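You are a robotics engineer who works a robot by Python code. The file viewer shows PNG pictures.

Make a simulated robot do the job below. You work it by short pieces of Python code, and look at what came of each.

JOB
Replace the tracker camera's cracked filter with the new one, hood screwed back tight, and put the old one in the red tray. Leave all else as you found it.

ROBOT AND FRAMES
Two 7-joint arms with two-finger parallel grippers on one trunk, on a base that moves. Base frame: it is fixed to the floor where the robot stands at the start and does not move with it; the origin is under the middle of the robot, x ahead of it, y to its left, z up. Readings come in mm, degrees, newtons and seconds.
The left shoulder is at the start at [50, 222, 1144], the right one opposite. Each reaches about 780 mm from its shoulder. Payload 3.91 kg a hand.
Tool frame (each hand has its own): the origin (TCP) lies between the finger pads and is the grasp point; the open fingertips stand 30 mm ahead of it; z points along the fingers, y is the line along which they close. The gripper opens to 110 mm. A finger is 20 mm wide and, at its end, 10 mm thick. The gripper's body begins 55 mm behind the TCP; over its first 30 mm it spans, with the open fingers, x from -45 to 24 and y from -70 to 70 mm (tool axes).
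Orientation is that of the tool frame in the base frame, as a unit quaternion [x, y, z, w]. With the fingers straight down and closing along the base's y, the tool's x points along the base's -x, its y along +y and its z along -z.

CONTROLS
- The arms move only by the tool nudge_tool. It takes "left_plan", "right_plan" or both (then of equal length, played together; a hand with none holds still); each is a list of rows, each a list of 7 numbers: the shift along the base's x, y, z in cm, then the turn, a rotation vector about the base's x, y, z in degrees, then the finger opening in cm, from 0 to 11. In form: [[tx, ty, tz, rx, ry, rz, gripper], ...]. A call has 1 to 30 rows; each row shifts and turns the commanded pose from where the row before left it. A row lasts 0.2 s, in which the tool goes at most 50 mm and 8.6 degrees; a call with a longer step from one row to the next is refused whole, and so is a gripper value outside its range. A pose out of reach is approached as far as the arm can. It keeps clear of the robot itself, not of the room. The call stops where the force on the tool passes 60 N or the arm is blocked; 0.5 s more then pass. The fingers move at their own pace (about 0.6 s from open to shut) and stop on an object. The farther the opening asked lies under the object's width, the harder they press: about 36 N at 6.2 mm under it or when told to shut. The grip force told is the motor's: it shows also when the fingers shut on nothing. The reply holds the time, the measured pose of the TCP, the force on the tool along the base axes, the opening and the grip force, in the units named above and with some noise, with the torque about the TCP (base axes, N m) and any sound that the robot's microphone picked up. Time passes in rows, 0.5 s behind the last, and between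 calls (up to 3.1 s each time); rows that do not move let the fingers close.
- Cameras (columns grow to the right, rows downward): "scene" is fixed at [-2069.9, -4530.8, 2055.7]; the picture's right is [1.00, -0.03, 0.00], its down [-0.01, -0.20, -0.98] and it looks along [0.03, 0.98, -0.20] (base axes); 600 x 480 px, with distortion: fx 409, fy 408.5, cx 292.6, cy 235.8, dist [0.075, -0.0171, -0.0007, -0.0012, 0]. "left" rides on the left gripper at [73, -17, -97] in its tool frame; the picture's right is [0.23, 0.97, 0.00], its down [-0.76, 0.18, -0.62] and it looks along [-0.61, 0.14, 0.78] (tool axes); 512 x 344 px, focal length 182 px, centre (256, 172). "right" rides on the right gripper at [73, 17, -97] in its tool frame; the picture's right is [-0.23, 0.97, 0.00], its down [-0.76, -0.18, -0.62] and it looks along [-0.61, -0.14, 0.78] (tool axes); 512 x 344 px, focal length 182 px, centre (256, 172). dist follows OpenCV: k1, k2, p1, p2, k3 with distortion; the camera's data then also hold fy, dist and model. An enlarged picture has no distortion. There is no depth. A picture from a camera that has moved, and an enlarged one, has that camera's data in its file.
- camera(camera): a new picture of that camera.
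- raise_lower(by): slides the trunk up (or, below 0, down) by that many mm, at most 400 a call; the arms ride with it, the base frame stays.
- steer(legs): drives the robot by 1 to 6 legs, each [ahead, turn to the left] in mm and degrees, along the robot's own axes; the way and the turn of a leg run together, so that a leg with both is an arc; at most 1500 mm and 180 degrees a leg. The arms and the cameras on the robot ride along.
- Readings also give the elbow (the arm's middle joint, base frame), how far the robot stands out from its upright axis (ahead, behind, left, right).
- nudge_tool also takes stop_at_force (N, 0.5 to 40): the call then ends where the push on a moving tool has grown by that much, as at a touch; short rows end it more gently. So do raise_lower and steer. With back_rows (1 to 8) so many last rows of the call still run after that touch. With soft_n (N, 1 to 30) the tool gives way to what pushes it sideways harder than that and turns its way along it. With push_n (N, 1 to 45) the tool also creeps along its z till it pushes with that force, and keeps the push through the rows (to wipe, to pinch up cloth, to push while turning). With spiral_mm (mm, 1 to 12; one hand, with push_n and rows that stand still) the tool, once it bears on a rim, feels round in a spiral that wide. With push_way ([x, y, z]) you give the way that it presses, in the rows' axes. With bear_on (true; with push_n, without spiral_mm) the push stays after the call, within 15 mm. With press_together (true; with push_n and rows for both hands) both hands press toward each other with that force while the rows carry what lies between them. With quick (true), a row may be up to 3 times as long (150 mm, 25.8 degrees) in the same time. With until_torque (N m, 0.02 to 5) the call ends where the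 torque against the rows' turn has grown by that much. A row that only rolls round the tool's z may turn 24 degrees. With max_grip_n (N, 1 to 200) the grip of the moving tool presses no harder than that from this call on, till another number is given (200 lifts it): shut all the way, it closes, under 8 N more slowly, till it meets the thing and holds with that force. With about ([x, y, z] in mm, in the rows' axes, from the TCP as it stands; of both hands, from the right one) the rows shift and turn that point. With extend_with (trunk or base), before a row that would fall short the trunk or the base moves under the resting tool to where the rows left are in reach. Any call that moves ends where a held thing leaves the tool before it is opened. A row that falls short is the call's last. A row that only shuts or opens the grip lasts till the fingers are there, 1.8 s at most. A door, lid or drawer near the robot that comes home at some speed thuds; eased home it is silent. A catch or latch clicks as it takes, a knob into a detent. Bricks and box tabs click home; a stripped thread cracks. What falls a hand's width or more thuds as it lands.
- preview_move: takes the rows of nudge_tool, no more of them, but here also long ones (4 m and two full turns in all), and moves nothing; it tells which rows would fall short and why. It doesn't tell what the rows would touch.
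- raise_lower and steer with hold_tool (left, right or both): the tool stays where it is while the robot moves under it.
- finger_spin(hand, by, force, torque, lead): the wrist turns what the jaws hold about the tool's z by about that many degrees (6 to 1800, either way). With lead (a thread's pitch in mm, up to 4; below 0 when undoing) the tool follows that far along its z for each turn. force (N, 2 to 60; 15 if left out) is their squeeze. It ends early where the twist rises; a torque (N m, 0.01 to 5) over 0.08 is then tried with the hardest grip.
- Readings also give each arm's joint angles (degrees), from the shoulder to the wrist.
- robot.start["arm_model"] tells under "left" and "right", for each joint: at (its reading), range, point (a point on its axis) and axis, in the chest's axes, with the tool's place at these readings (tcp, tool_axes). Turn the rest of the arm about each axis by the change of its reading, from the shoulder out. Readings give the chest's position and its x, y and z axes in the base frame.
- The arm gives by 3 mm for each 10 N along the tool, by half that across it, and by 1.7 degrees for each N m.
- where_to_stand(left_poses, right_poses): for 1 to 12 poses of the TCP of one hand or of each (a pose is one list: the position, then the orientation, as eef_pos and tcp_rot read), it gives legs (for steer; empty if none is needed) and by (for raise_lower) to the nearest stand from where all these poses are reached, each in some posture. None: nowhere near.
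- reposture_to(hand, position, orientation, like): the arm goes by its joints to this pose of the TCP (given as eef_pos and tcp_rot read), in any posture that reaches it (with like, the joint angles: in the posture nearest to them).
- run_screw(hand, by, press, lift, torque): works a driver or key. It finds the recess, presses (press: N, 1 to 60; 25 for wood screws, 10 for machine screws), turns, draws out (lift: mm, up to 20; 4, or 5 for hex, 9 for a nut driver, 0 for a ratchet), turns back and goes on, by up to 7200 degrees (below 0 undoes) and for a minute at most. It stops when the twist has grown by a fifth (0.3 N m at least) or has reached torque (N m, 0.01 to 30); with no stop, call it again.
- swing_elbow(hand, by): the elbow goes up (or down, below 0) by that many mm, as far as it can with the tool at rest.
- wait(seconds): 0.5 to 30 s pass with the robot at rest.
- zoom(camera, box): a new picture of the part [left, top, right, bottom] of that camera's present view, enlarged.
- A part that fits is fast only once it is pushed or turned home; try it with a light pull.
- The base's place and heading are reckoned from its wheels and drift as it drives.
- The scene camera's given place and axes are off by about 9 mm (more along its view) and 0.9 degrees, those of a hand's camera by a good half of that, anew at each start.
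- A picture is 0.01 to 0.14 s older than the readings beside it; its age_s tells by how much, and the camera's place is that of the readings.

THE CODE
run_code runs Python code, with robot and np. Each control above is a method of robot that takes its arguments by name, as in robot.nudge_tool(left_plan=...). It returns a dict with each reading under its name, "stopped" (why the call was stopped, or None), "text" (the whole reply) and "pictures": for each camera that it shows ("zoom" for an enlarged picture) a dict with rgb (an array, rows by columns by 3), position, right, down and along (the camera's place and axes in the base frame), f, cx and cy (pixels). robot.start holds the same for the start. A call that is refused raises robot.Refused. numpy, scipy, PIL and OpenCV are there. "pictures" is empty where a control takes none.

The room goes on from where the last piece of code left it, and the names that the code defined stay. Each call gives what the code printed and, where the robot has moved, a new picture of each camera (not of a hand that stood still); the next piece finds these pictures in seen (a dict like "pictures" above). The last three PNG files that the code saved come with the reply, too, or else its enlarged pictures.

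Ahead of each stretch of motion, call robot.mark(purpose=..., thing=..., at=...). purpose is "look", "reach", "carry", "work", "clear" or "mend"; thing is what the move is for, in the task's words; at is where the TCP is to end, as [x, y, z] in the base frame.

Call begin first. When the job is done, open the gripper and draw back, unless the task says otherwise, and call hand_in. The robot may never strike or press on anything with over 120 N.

Request:
begin()

```text
The code runs in /workdir/runs/start0.
time: 0.0
left_eef_pos: [275.9, 412.0, 1070.9]
left_tcp_rot: [0.0, 1.0, -0.001, 0.001]
left_wrist_force: [0.6, 0.5, 0.1]
left_wrist_torque: [0.0, 0.0, 0.01]
left_opening: 110.1
left_gripper_force: 0.0
left_joint angles: [38.9, 110.8, -24.7, 122.3, 112.2, -94.5, 22.1]
left_elbow: [2.9, 503.9, 1230.4]
right_eef_pos: [402.0, 37.9, 1112.8]
right_tcp_rot: [0.0, 1.0, -0.001, 0.0]
right_wrist_force: [-1.2, -0.1, 0.3]
right_wrist_torque: [0.03, 0.02, 0.0]
right_opening: 110.1
right_gripper_force: 0.1
right_joint angles: [98.9, 4.2, -70.3, 83.1, 96.9, -111.1, 81.7]
right_elbow: [343.4, -225.3, 1196.3]
trunk travel left (down, up): [-386.0, 96.0]
robot x, y, heading: [-2.3, 0.6, -0.1]
stands out: [447.0, 293.0, 572.0, 293.0]
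chest position: [-0.3, 0.5, 1144.0]
chest axes: [[1.0, 0.0, 0.0], [0.0, 1.0, 0.0], [0.0, 0.0, 1.0]]
at 0 s; pictures: scene, right, left
```

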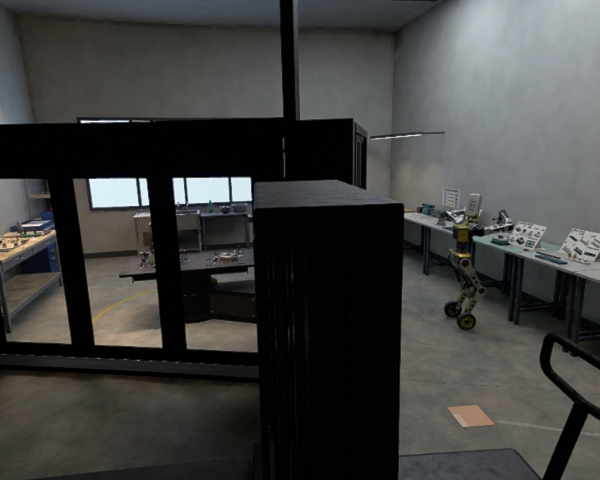

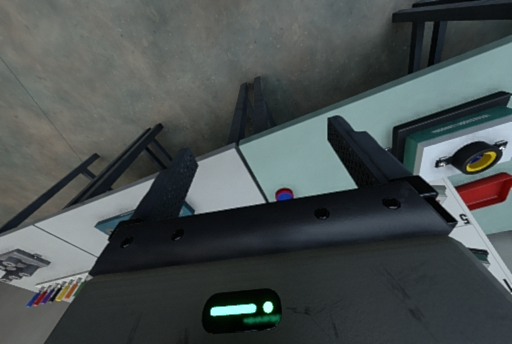

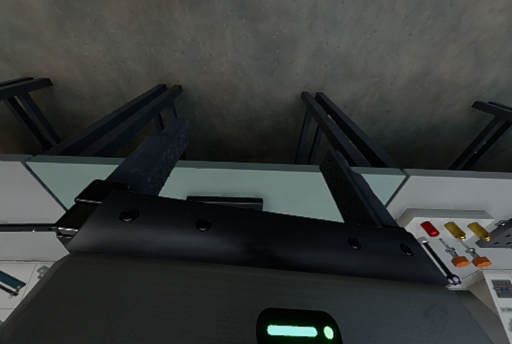

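```python
from PIL import Image
import json
print(robot.start.keys())
for k,p in robot.start['pictures'].items():
    print(k,{a:b for a,b in p.items() if a!='rgb'})
print(robot.start['arm_model'])
def sv(p,name,s=1):
    im=Image.fromarray(p['rgb'])
    if s!=1: im=im.resize((int(im.width*s),int(im.height*s)),Image.LANCZOS)
    im.save(name)
def zoom(cam,box,name=None):
    r=robot.zoom(camera=cam,box=list(box)); p=r['pictures']['zoom']
    if name: sv(p,name)
    return p
z1=zoom('scene',[410,170,560,290],'a.png')
z2=zoom('right',[370,70,512,220],'b.png')
z3=zoom('right',[200,140,350,240],'c.png')
print(z1['rgb'].shape, {a:b for a,b in z1.items() if a!='rgb'})
```

```text
dict_keys(['stopped', 'text', 'time', 'left_eef_pos', 'left_tcp_rot', 'left_wrist_force', 'left_wrist_torque', 'left_opening', 'left_gripper_force', 'left_joint angles', 'left_elbow', 'right_eef_pos', 'right_tcp_rot', 'right_wrist_force', 'right_wrist_torque', 'right_opening', 'right_gripper_force', 'right_joint angles', 'right_elbow', 'trunk travel left (down, up)', 'robot x, y, heading', 'stands out', 'chest position', 'chest axes', 'pictures', 'arm_model'])
scene {'position': array([-2069.9, -4530.8,  2055.7]), 'right': array([ 0.9994, -0.0345,  0.    ]), 'down': array([-0.0067, -0.1953, -0.9807]), 'along': array([ 0.0338,  0.9801, -0.1955]), 'f': 409.0, 'cx': 292.6, 'cy': 235.8, 'fy': 408.5, 'dist': array([ 0.075 , -0.0171, -0.0007, -0.0012,  0.    ]), 'model': 'radial', 'age_s': 0.127}
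right {'position': array([ 328.4,   53.5, 1210.6]), 'right': array([0.2277, 0.9737, 0.    ]), 'down': array([ 0.7619, -0.1782,  0.6227]), 'along': array([ 0.6063, -0.1418, -0.7825]), 'f': 182.1, 'cx': 256.0, 'cy': 172.0, 'age_s': 0.131}
left {'position': array([ 202.6,  396.5, 1168.3]), 'right': array([-2.280e-01,  9.736e-01,  2.000e-04]), 'down': array([0.7611, 0.1781, 0.6236]), 'along': array([ 0.6072,  0.1423, -0.7817]), 'f': 182.1, 'cx': 256.0, 'cy': 172.0, 'age_s': 0.116}
{'left': {'at': [38.93, 110.81, -24.71, 122.33, 112.19, -94.45, 22.06], 'range': [[-66.0, 170.0], [-23.0, 147.0], [-147.0, 147.0], [2.0, 144.0], [-164.0, 164.0], [-115.0, 115.0], [-172.0, 172.0]], 'point': [[50.0, 157.8, 0.0], [50.0, 222.2, 0.0], [30.1, 305.7, 24.7], [2.6, 503.4, 87.6], [94.2, 486.3, 102.3], [275.1, 413.0, 117.5], [275.1, 413.0, 62.5]], 'axis': [[0.0, -1.0, 0.0], [0.7779, 0.0, 0.6284], [0.2233, -0.9347, -0.2764], [0.2085, 0.3228, -0.9232], [-0.924, 0.3743, -0.0778], [-0.3755, -0.9268, 0.0001], [-0.0001, 0.0002, 1.0]], 'slides': [False, False, False, False, False, False, False], 'tcp': [275.1, 412.9, -72.5], 'tool_axes': [[-1.0, -0.0001, -0.0001], [-0.0001, 1.0, -0.0002], [0.0001, -0.0002, -1.0]]}, 'right': {'at': [98.88, 4.21, -70.29, 83.1, 96.86, -111.09, 81.72], 'range': [[-66.0, 170.0], [-23.0, 147.0], [-147.0, 147.0], [2.0, 144.0], [-164.0, 164.0], [-115.0, 115.0], [-172.0, 172.0]], 'point': [[50.0, -157.8, 0.0], [50.0, -222.2, 0.0], [138.0, -228.8, 13.7], [343.6, -225.3, 52.7], [375.5, -143.9, 88.1], [401.8, 36.9, 158.6], [401.8, 36.9, 103.6]], 'axis': [[0.0, -1.0, 0.0], [0.1544, 0.0, -0.988], [0.9853, -0.0734, 0.1539], [-0.1698, -0.3363, 0.9263], [0.1345, 0.9233, 0.3599], [0.9896, -0.1442, 0.0], [0.0, 0.0001, -1.0]], 'slides': [False, False, False, False, False, False, False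], 'tcp': [401.8, 36.9, -31.4], 'tool_axes': [[-1.0, 0.0001, 0.0], [0.0001, 1.0, 0.0001], [0.0, 0.0001, -1.0]]}}
(479, 600, 3) {'position': array([-2069.9, -4530.8,  2055.7]), 'right': array([ 0.9994, -0.0345,  0.    ]), 'down': array([-0.0067, -0.1953, -0.9807]), 'along': array([ 0.0338,  0.9801, -0.1955]), 'f': 1641.0, 'cx': -457.1, 'cy': 262.2, 'age_s': 0.127}
at 0 s; pictures: a.png, b.png, c.png
```

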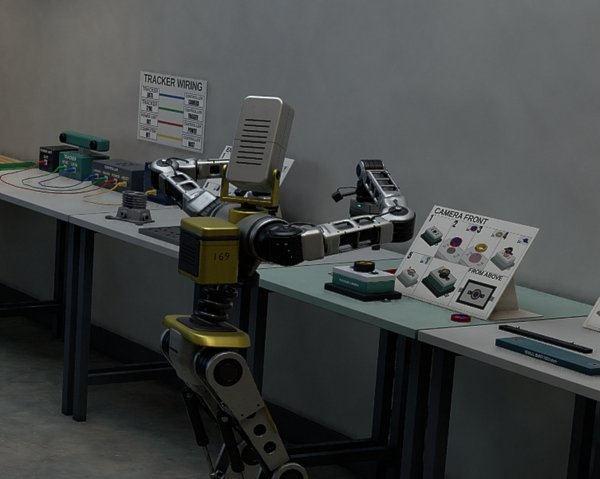

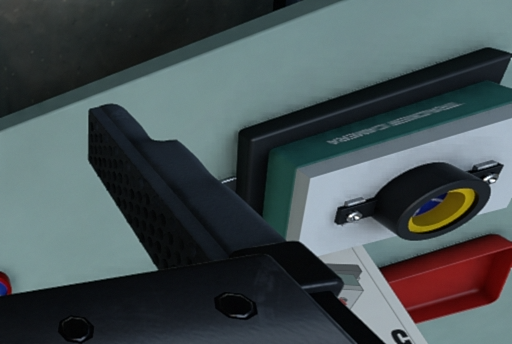

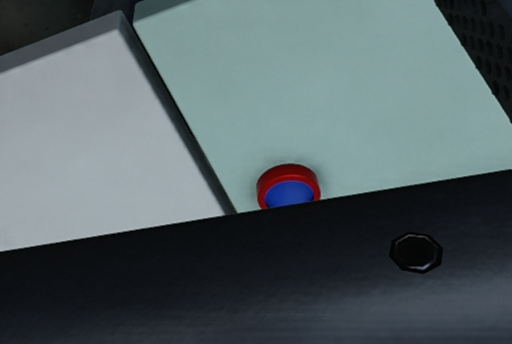

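```python
def zs(cam,box,name,s=2):
    p=zoom(cam,box); sv(p,name,s); return p
z1=zs('scene',[505,216,551,255],'a.png',2)
z2=zs('scene',[484,224,539,258],'b.png',2)
z3=zs('right',[425,130,512,190],'c.png',2)
```

```text
at 0 s; pictures: a.png, b.png, c.png
```

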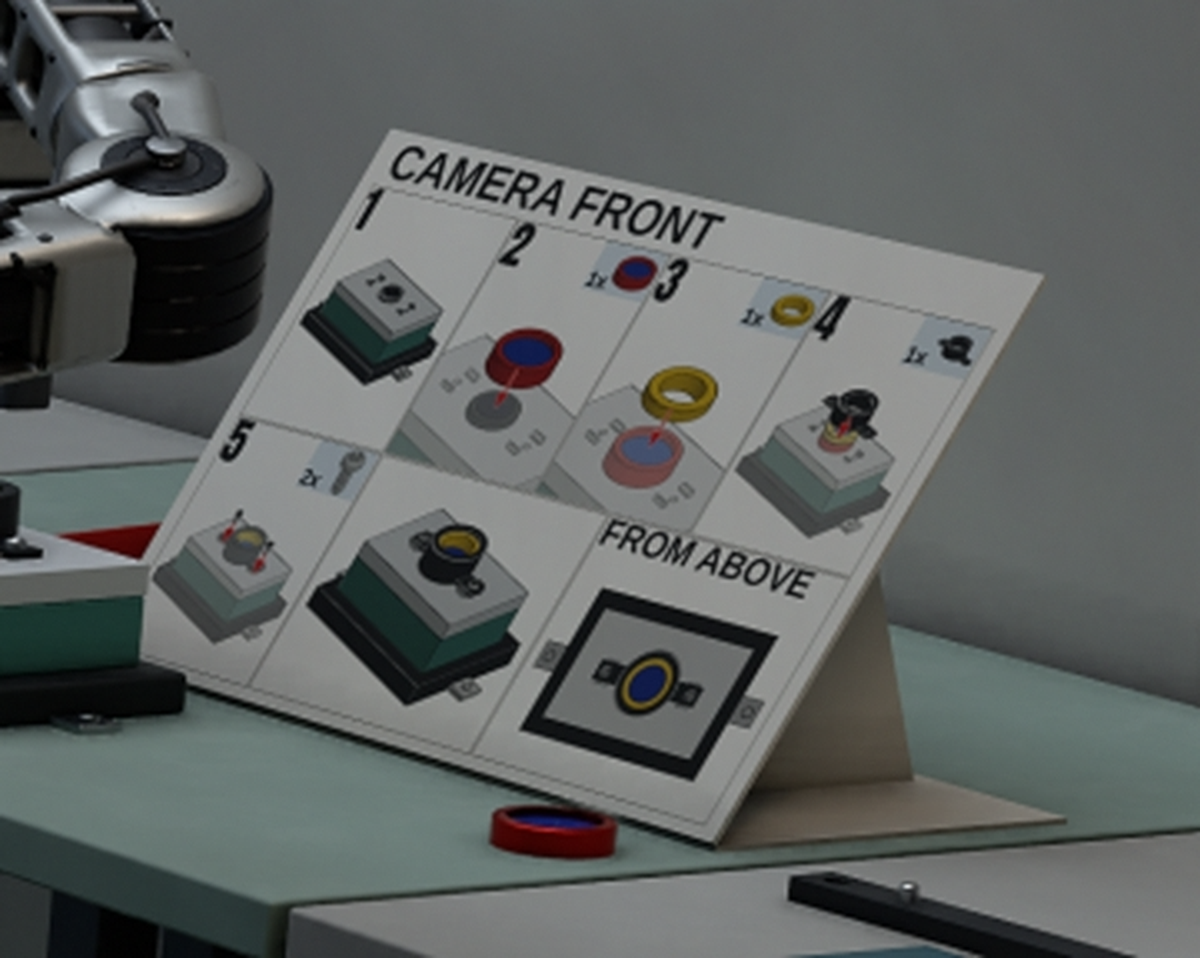

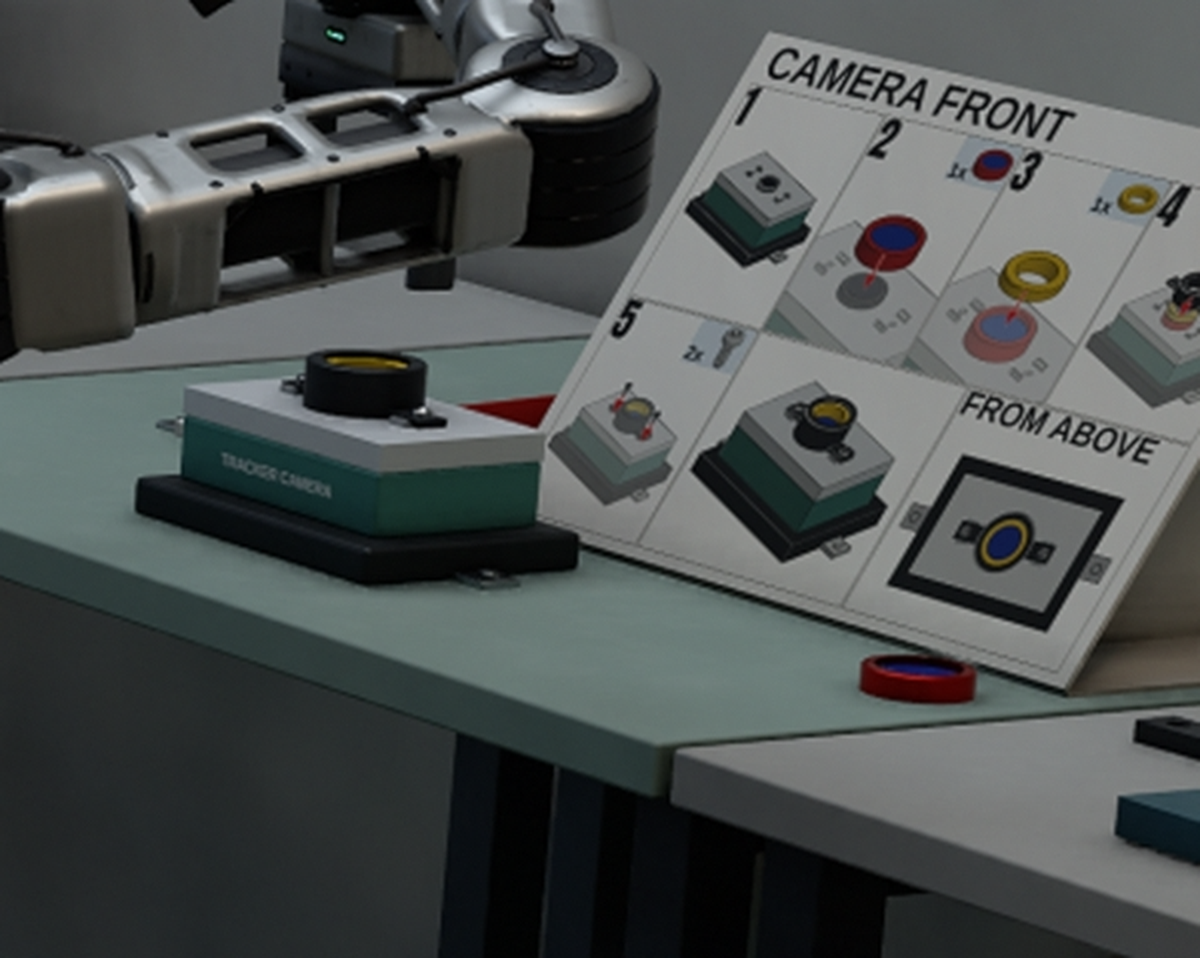

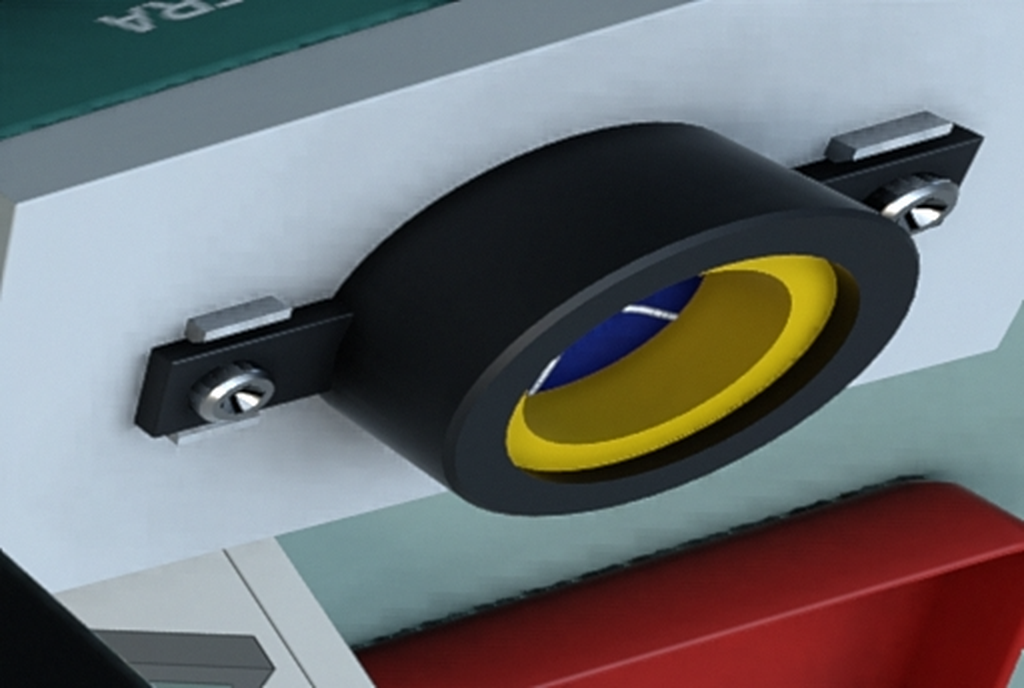

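```python
z1=zs('left',[390,190,512,290],'a.png',2)
z2=zs('scene',[425,200,475,240],'b.png',2)
z3=zs('right',[0,200,200,320],'c.png',2)
```

```text
at 0 s; pictures: a.png, b.png, c.png
```

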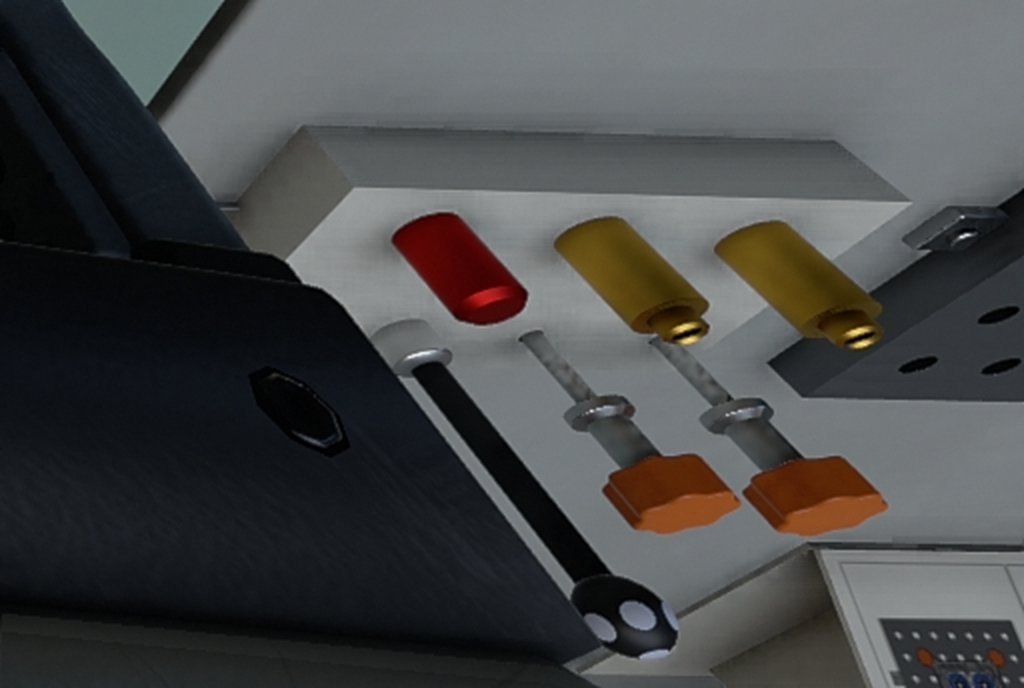

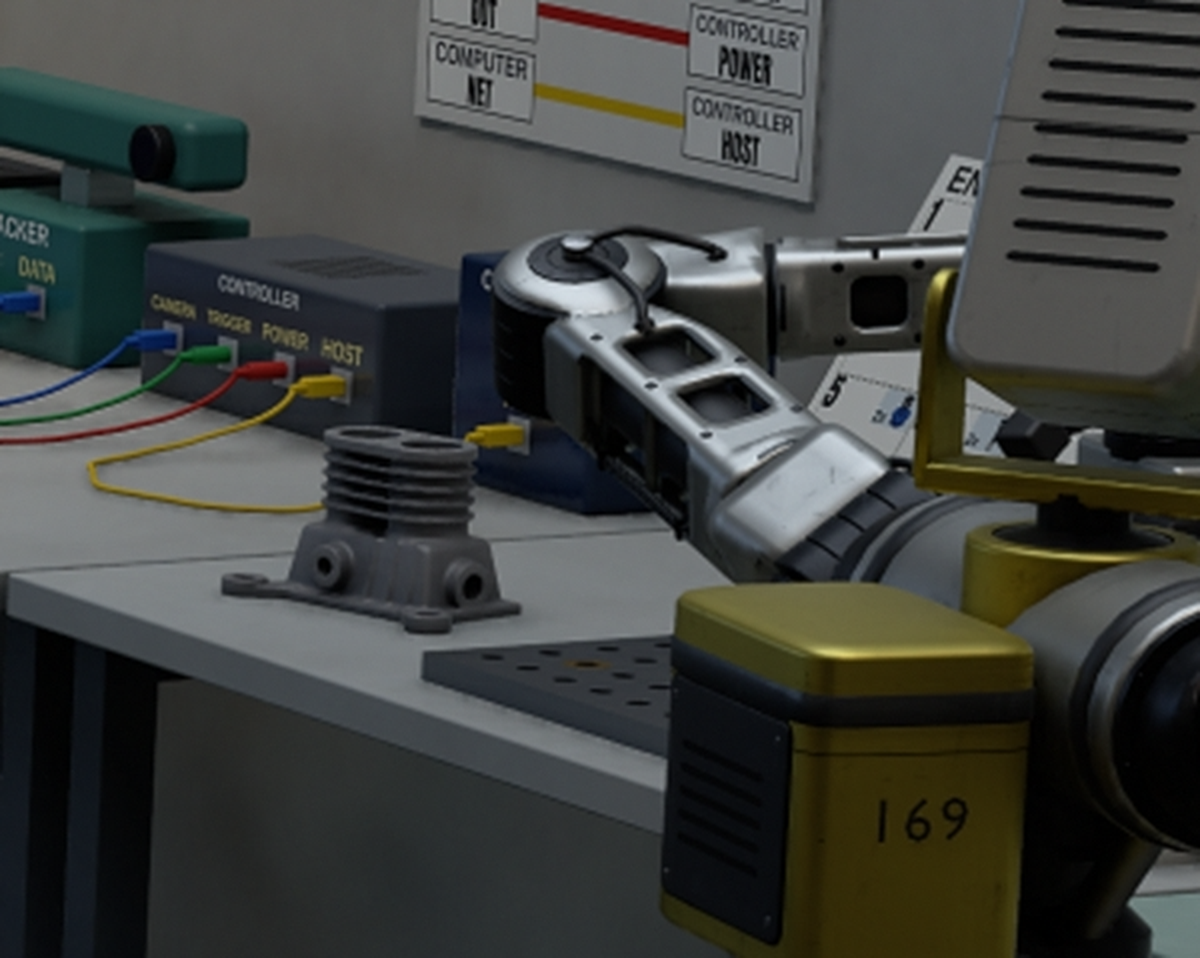

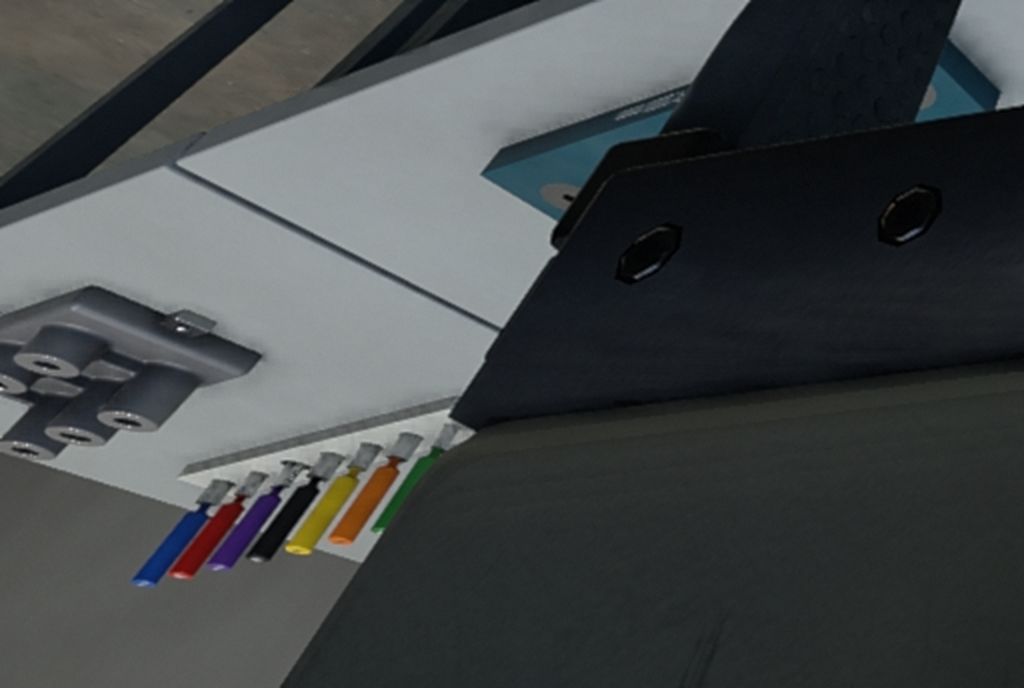

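```python
z1=zs('scene',[465,205,520,250],'a.png',2)
z2=zs('left',[0,130,256,300],'b.png',2)
z3=zs('left',[240,130,440,265],'c.png',2)
```

```text
at 0 s; pictures: a.png, b.png, c.png
```

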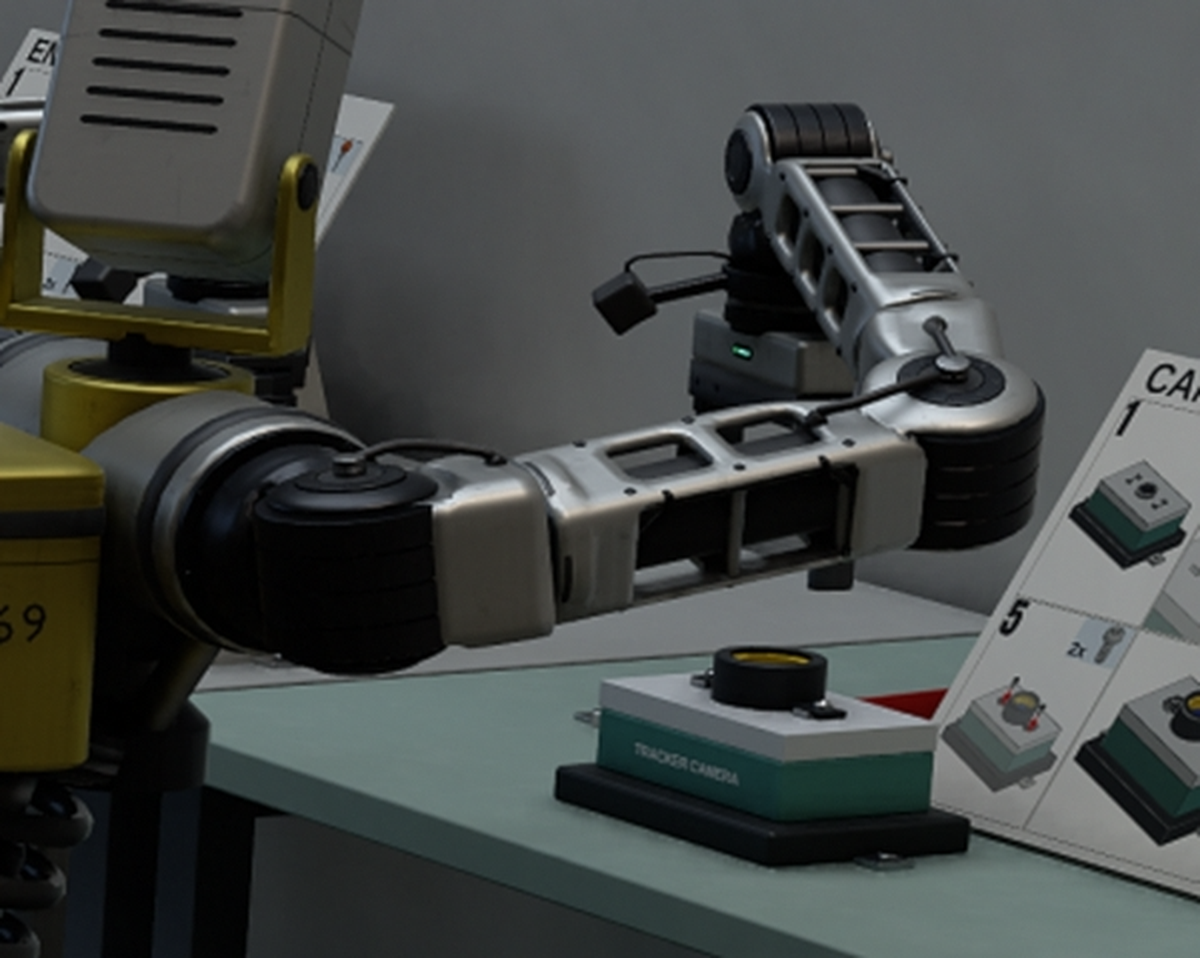

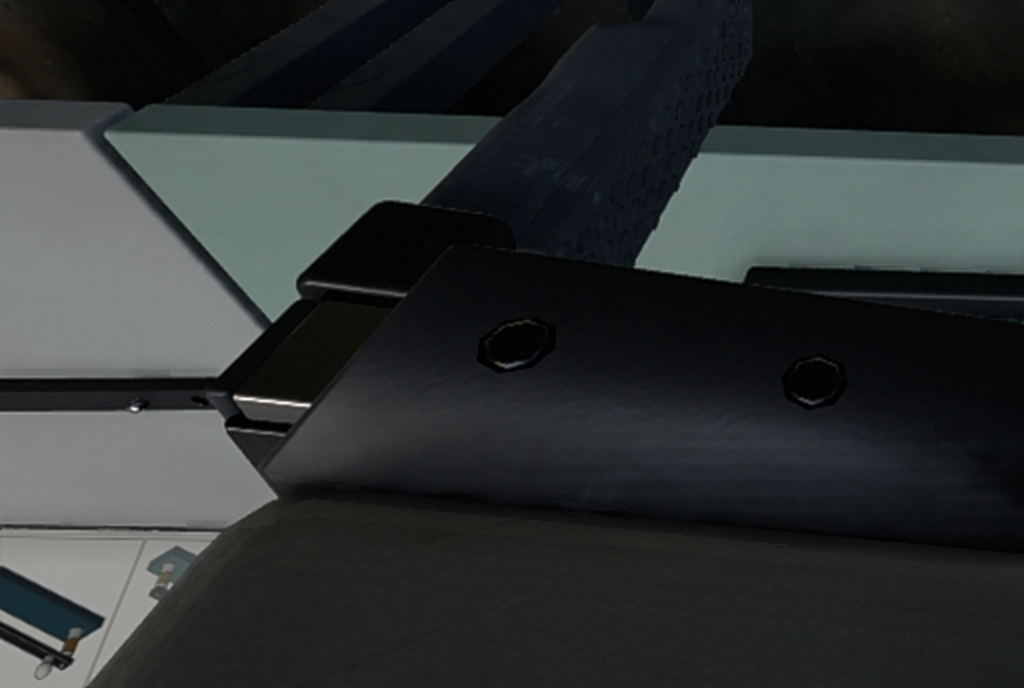

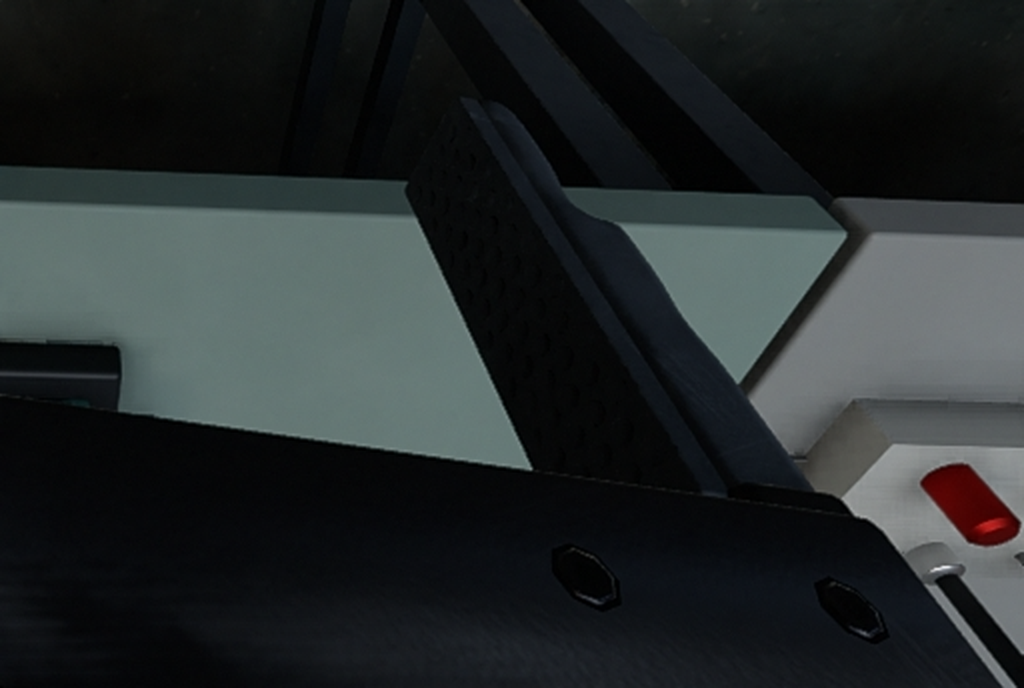

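```python
z1=zs('right',[432,154,459,172],'a.png',2)
z2=zs('scene',[510,232,523,243],'b.png',2)
z3=zs('scene',[530,215,600,285],'c.png',2)
```

```text
at 0 s; pictures: a.png, b.png, c.png
```

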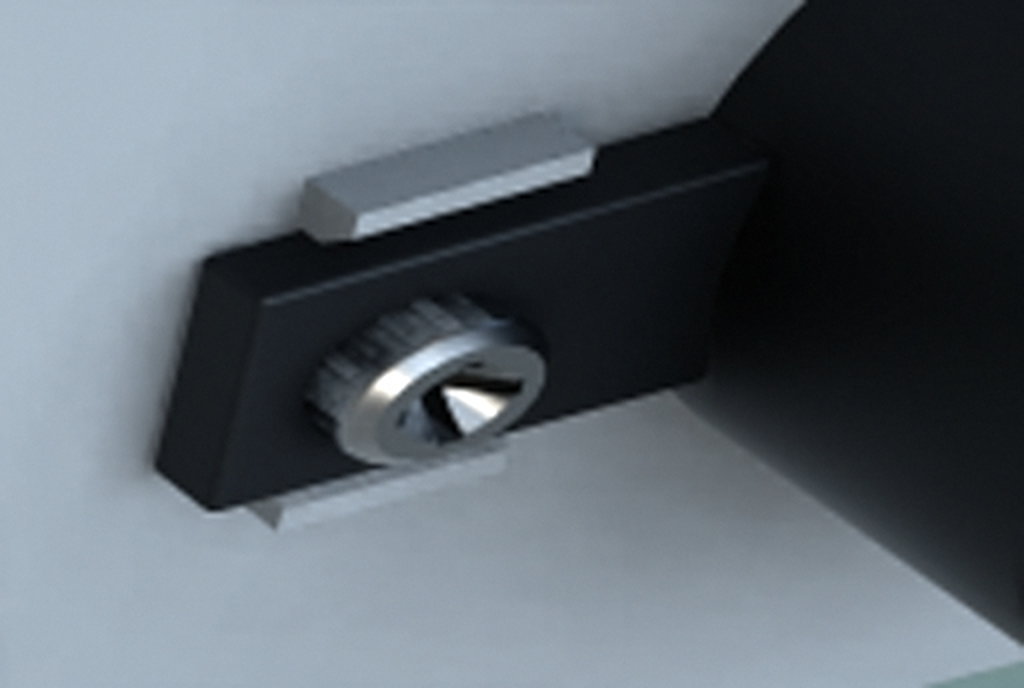

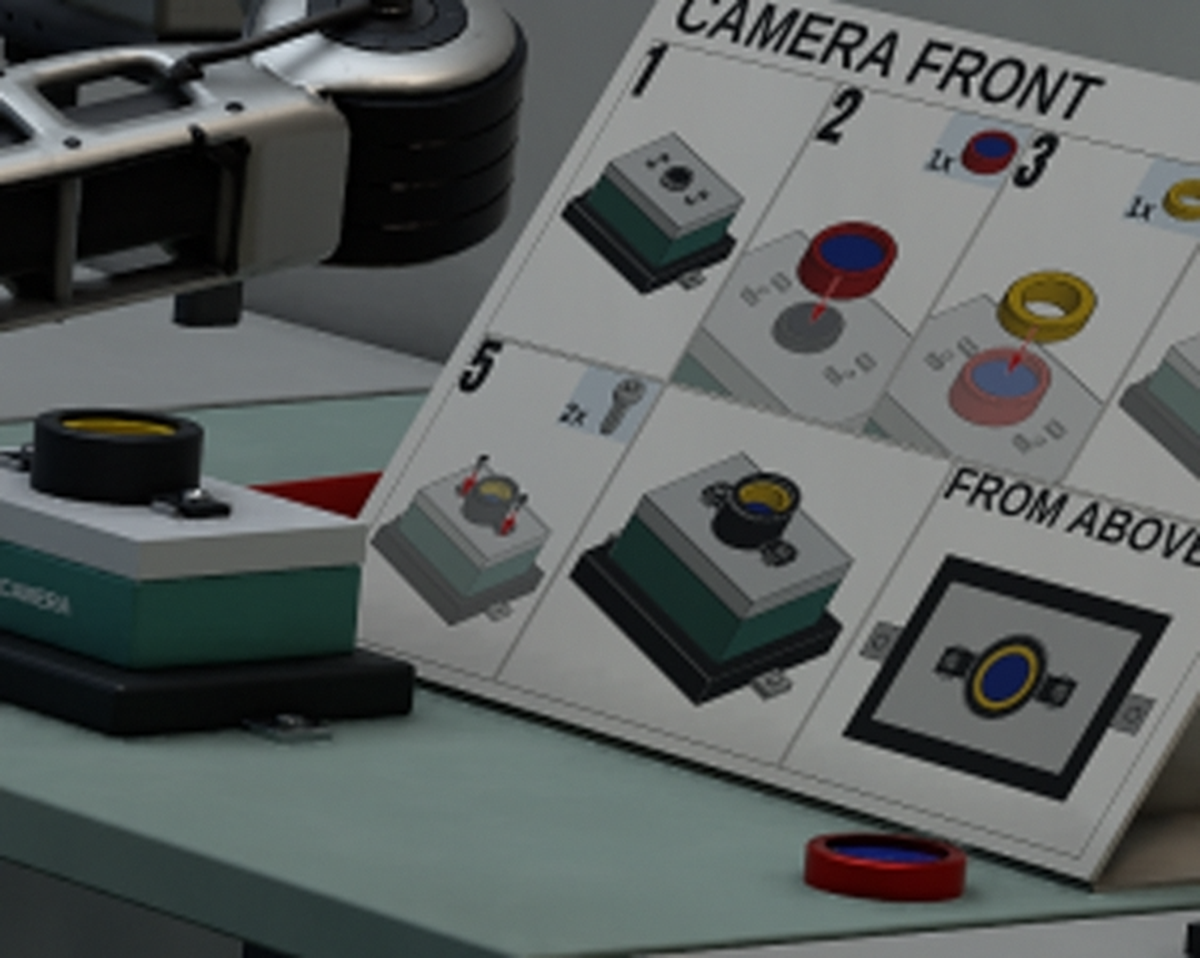

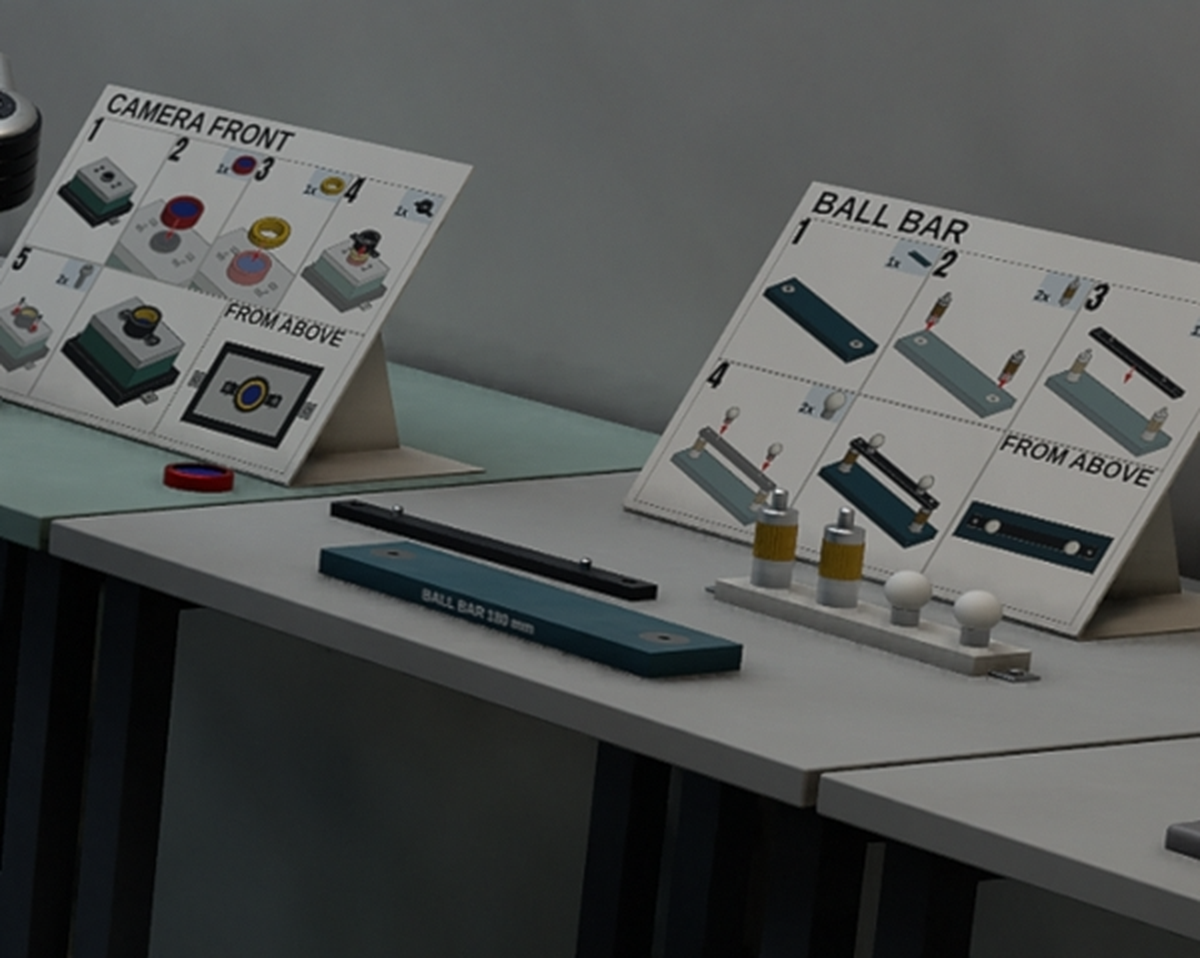

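```python
from scipy.spatial.transform import Rotation as Rot
def ray(p,u,v):
    d=p['along']+p['right']*(u-p['cx'])/p['f']+p['down']*(v-p['cy'])/p.get('fy',p['f'])
    return np.array(p['position'],float), d/np.linalg.norm(d)
def onz(p,u,v,z):
    o,d=ray(p,u,v); return o+d*(z-o[2])/d[2]
def proj(p,X):
    d=np.array(X,float)-p['position']; w=d@p['along']
    return np.stack([p['cx']+p['f']*(d@p['right'])/w, p['cy']+p.get('fy',p['f'])*(d@p['down'])/w],-1)
def tri(rays):
    A=np.zeros((3,3));b=np.zeros(3)
    for o,d in rays:
        M=np.eye(3)-np.outer(d,d);A+=M;b+=M@o
    X=np.linalg.solve(A,b)
    return X,[round(float(np.linalg.norm(np.cross(X-o,d))),1) for o,d in rays]
np.set_printoptions(precision=2,suppress=True)
S=zoom('scene',[484,224,539,258]); R0=zoom('right',[425,130,512,190]); R1=zoom('right',[200,140,350,240]); L1=zoom('left',[0,130,256,300]); L2=zoom('left',[240,130,440,265]); R2=zoom('right',[370,70,512,220])
P0=robot.start['pictures']
print('screw R',tri([ray(S,422/2,412/2),ray(R0,240/2,398/2)]))
print('screw L',tri([ray(S,297/2,378/2),ray(R0,923/2,208/2)]))
print('hood',tri([ray(S,366/2,360/2),ray(R0,684/2,365/2)]))
print('filter',tri([ray(S,918/2,667/2),ray(R1,289,194)]))
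print('corner',tri([ray(S,665/2,748/2),ray(R1,133,24),ray(L1,103/2,133/2)]))
print('corner LR',tri([ray(R1,133,24),ray(L1,103/2,133/2)]))
print('base corner LR',tri([ray(R2,251,139),ray(L1,748/2,288/2)]),tri([ray(R2,511,55),ray(L2,120/2,375/2)]))
```

```text
screw R (array([ 559.22,  239.37, 1041.61]), [48.9, 48.9])
screw L (array([ 500.41,  242.26, 1071.73]), [37.8, 37.8])
hood (array([ 525.15,  235.49, 1075.02]), [46.4, 46.4])
filter (array([715.49,  33.1 , 927.75]), [60.6, 60.6])
corner (array([543.07, -30.46, 893.9 ]), [72.0, 35.4, 39.7])
corner LR (array([531.12, -31.57, 850.23]), [4.0, 4.0])
base corner LR (array([564.18, 306.49, 860.62]), [4.0, 4.0]) (array([531.3 , 490.94, 861.12]), [3.2, 3.2])
at 0 s; pictures: 020_zoom.png, 021_zoom.png, 022_zoom.png
```

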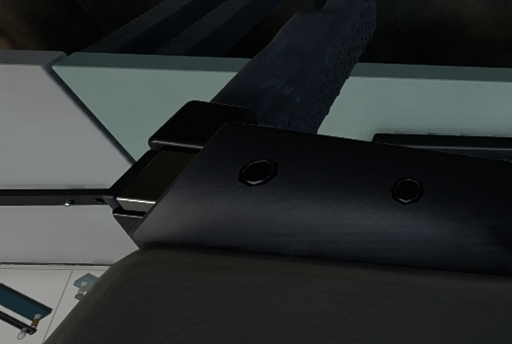

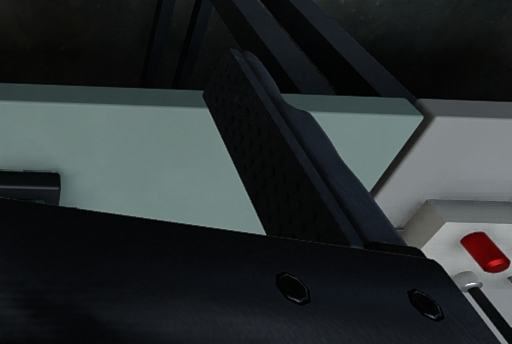

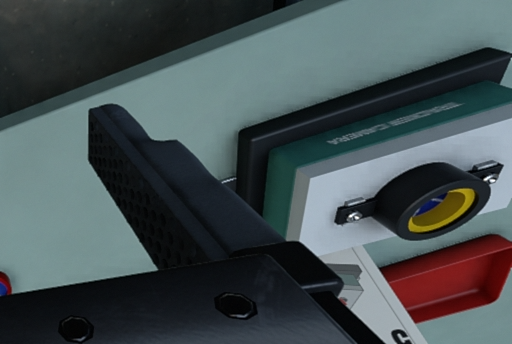

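```python
from scipy.optimize import least_squares
def rotcam(p,rv,dp=(0,0,0)):
    q=dict(p);M=Rot.from_rotvec(rv).as_matrix()
    for k in('right','down','along'): q[k]=M@p[k]
    q['position']=p['position']+np.array(dp)
    return q
kn=[([531.1,-31.6,850.2],(665/2,748/2)),([564.2,306.5,860.6],(365/2,552/2)),([531.3,490.9,861.1],(137/2,482/2))]
def res(x):
    q=rotcam(S,x); return np.concatenate([proj(q,X)-uv for X,uv in kn]+[x*100])
r=least_squares(res,np.zeros(3));print(np.degrees(r.x),r.fun)
srv=r.x;Sc=rotcam(S,srv)
print('screw R',tri([ray(Sc,422/2,412/2),ray(R0,240/2,398/2)]))
print('screw L',tri([ray(Sc,297/2,378/2),ray(R0,923/2,208/2)]))
print('hood',tri([ray(Sc,366/2,360/2),ray(R0,684/2,365/2)]))
print('filter',tri([ray(Sc,918/2,667/2),ray(R1,289,194)]))
print('top corner',tri([ray(Sc,380/2,445/2),ray(R0,18/2,205/2)]))
for z in (845,):
  print('tray',onz(R2,500,235,z),onz(R2,385,265,z),onz(R2,498,300,z+20))
  print('edge',onz(P0['left'],26,163,z),onz(P0['left'],405,175,z),onz(P0['right'],240,147,z),onz(P0['right'],511,41,z))
  print('card',onz(Sc,1066/2,692/2,z),onz(Sc,580/2,545/2,z),onz(R2,365,247,z))
```

```text
[-0.87  0.68  0.55] [-6.32 -5.13  3.63  4.28  2.92  0.97 -1.51  1.19  0.96]
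screw R (array([610.09, 355.38, 930.05]), [0.1, 0.1])
screw L (array([590.02, 443.84, 930.45]), [2.5, 2.5])
hood (array([599.35, 397.94, 949.68]), [0.5, 0.5])
filter (array([706.52,  46.4 , 860.94]), [4.0, 4.0])
top corner (array([567.  , 314.48, 921.83]), [0.3, 0.3])
tray [760.06 614.87 845.  ] [782.34 509.42 845.  ] [853.68 643.01 865.  ]
edge [543.71 -39.54 845.  ] [384.18 791.31 845.  ] [531.29 -31.96 845.  ] [440.43 454.59 845.  ]
card [797.34  61.74 845.  ] [726.37 394.63 845.  ] [745.4  474.71 845.  ]
at 0 s; pictures: none, as the robot has not moved
```

```python
def fitcirc(P):
    P=np.array(P)[:,:2];A=np.c_[2*P,np.ones(len(P))];s=np.linalg.lstsq(A,(P**2).sum(1),rcond=None)[0]
    r=np.sqrt(s[2]+s[0]**2+s[1]**2);return s[:2],r,np.linalg.norm(P-s[:2],axis=1)-r
print(fitcirc([onz(R0,u/2,v/2,950) for u,v in[(443,470),(540,516),(700,476),(860,365),(919,265),(820,208),(650,255),(510,355)]]))
Rz=zoom('right',[432,154,459,172])
print(fitcirc([onz(Rz,u/2,v/2,930) for u,v in[(335,430),(390,466),(480,440),(547,370),(495,320),(400,352)]]))
print([onz(Rz,u/2,v/2,926) for u,v in[(264,302),(213,510),(768,160),(706,378)]])
z1=zs('scene',[0,190,80,270],'a.png',2)
z2=zs('scene',[115,190,260,290],'b.png',2)
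z3=zs('scene',[398,185,448,230],'c.png',2)
```

```text
(array([599.41, 396.47]), np.float64(28.468162935616707), array([ 0.55,  0.22,  0.14, -0.83,  0.3 ,  0.49,  0.19, -1.11]))
(array([609.55, 354.74]), np.float64(5.4404174989677365), array([-0.  , -0.09,  0.13, -0.08, -0.  ,  0.04]))
[array([603.49, 345.94, 926.  ]), array([620.2 , 348.78, 926.  ]), array([598.86, 370.87, 926.  ]), array([615.82, 374.02, 926.  ])]
at 0 s; pictures: a.png, b.png, c.png
```

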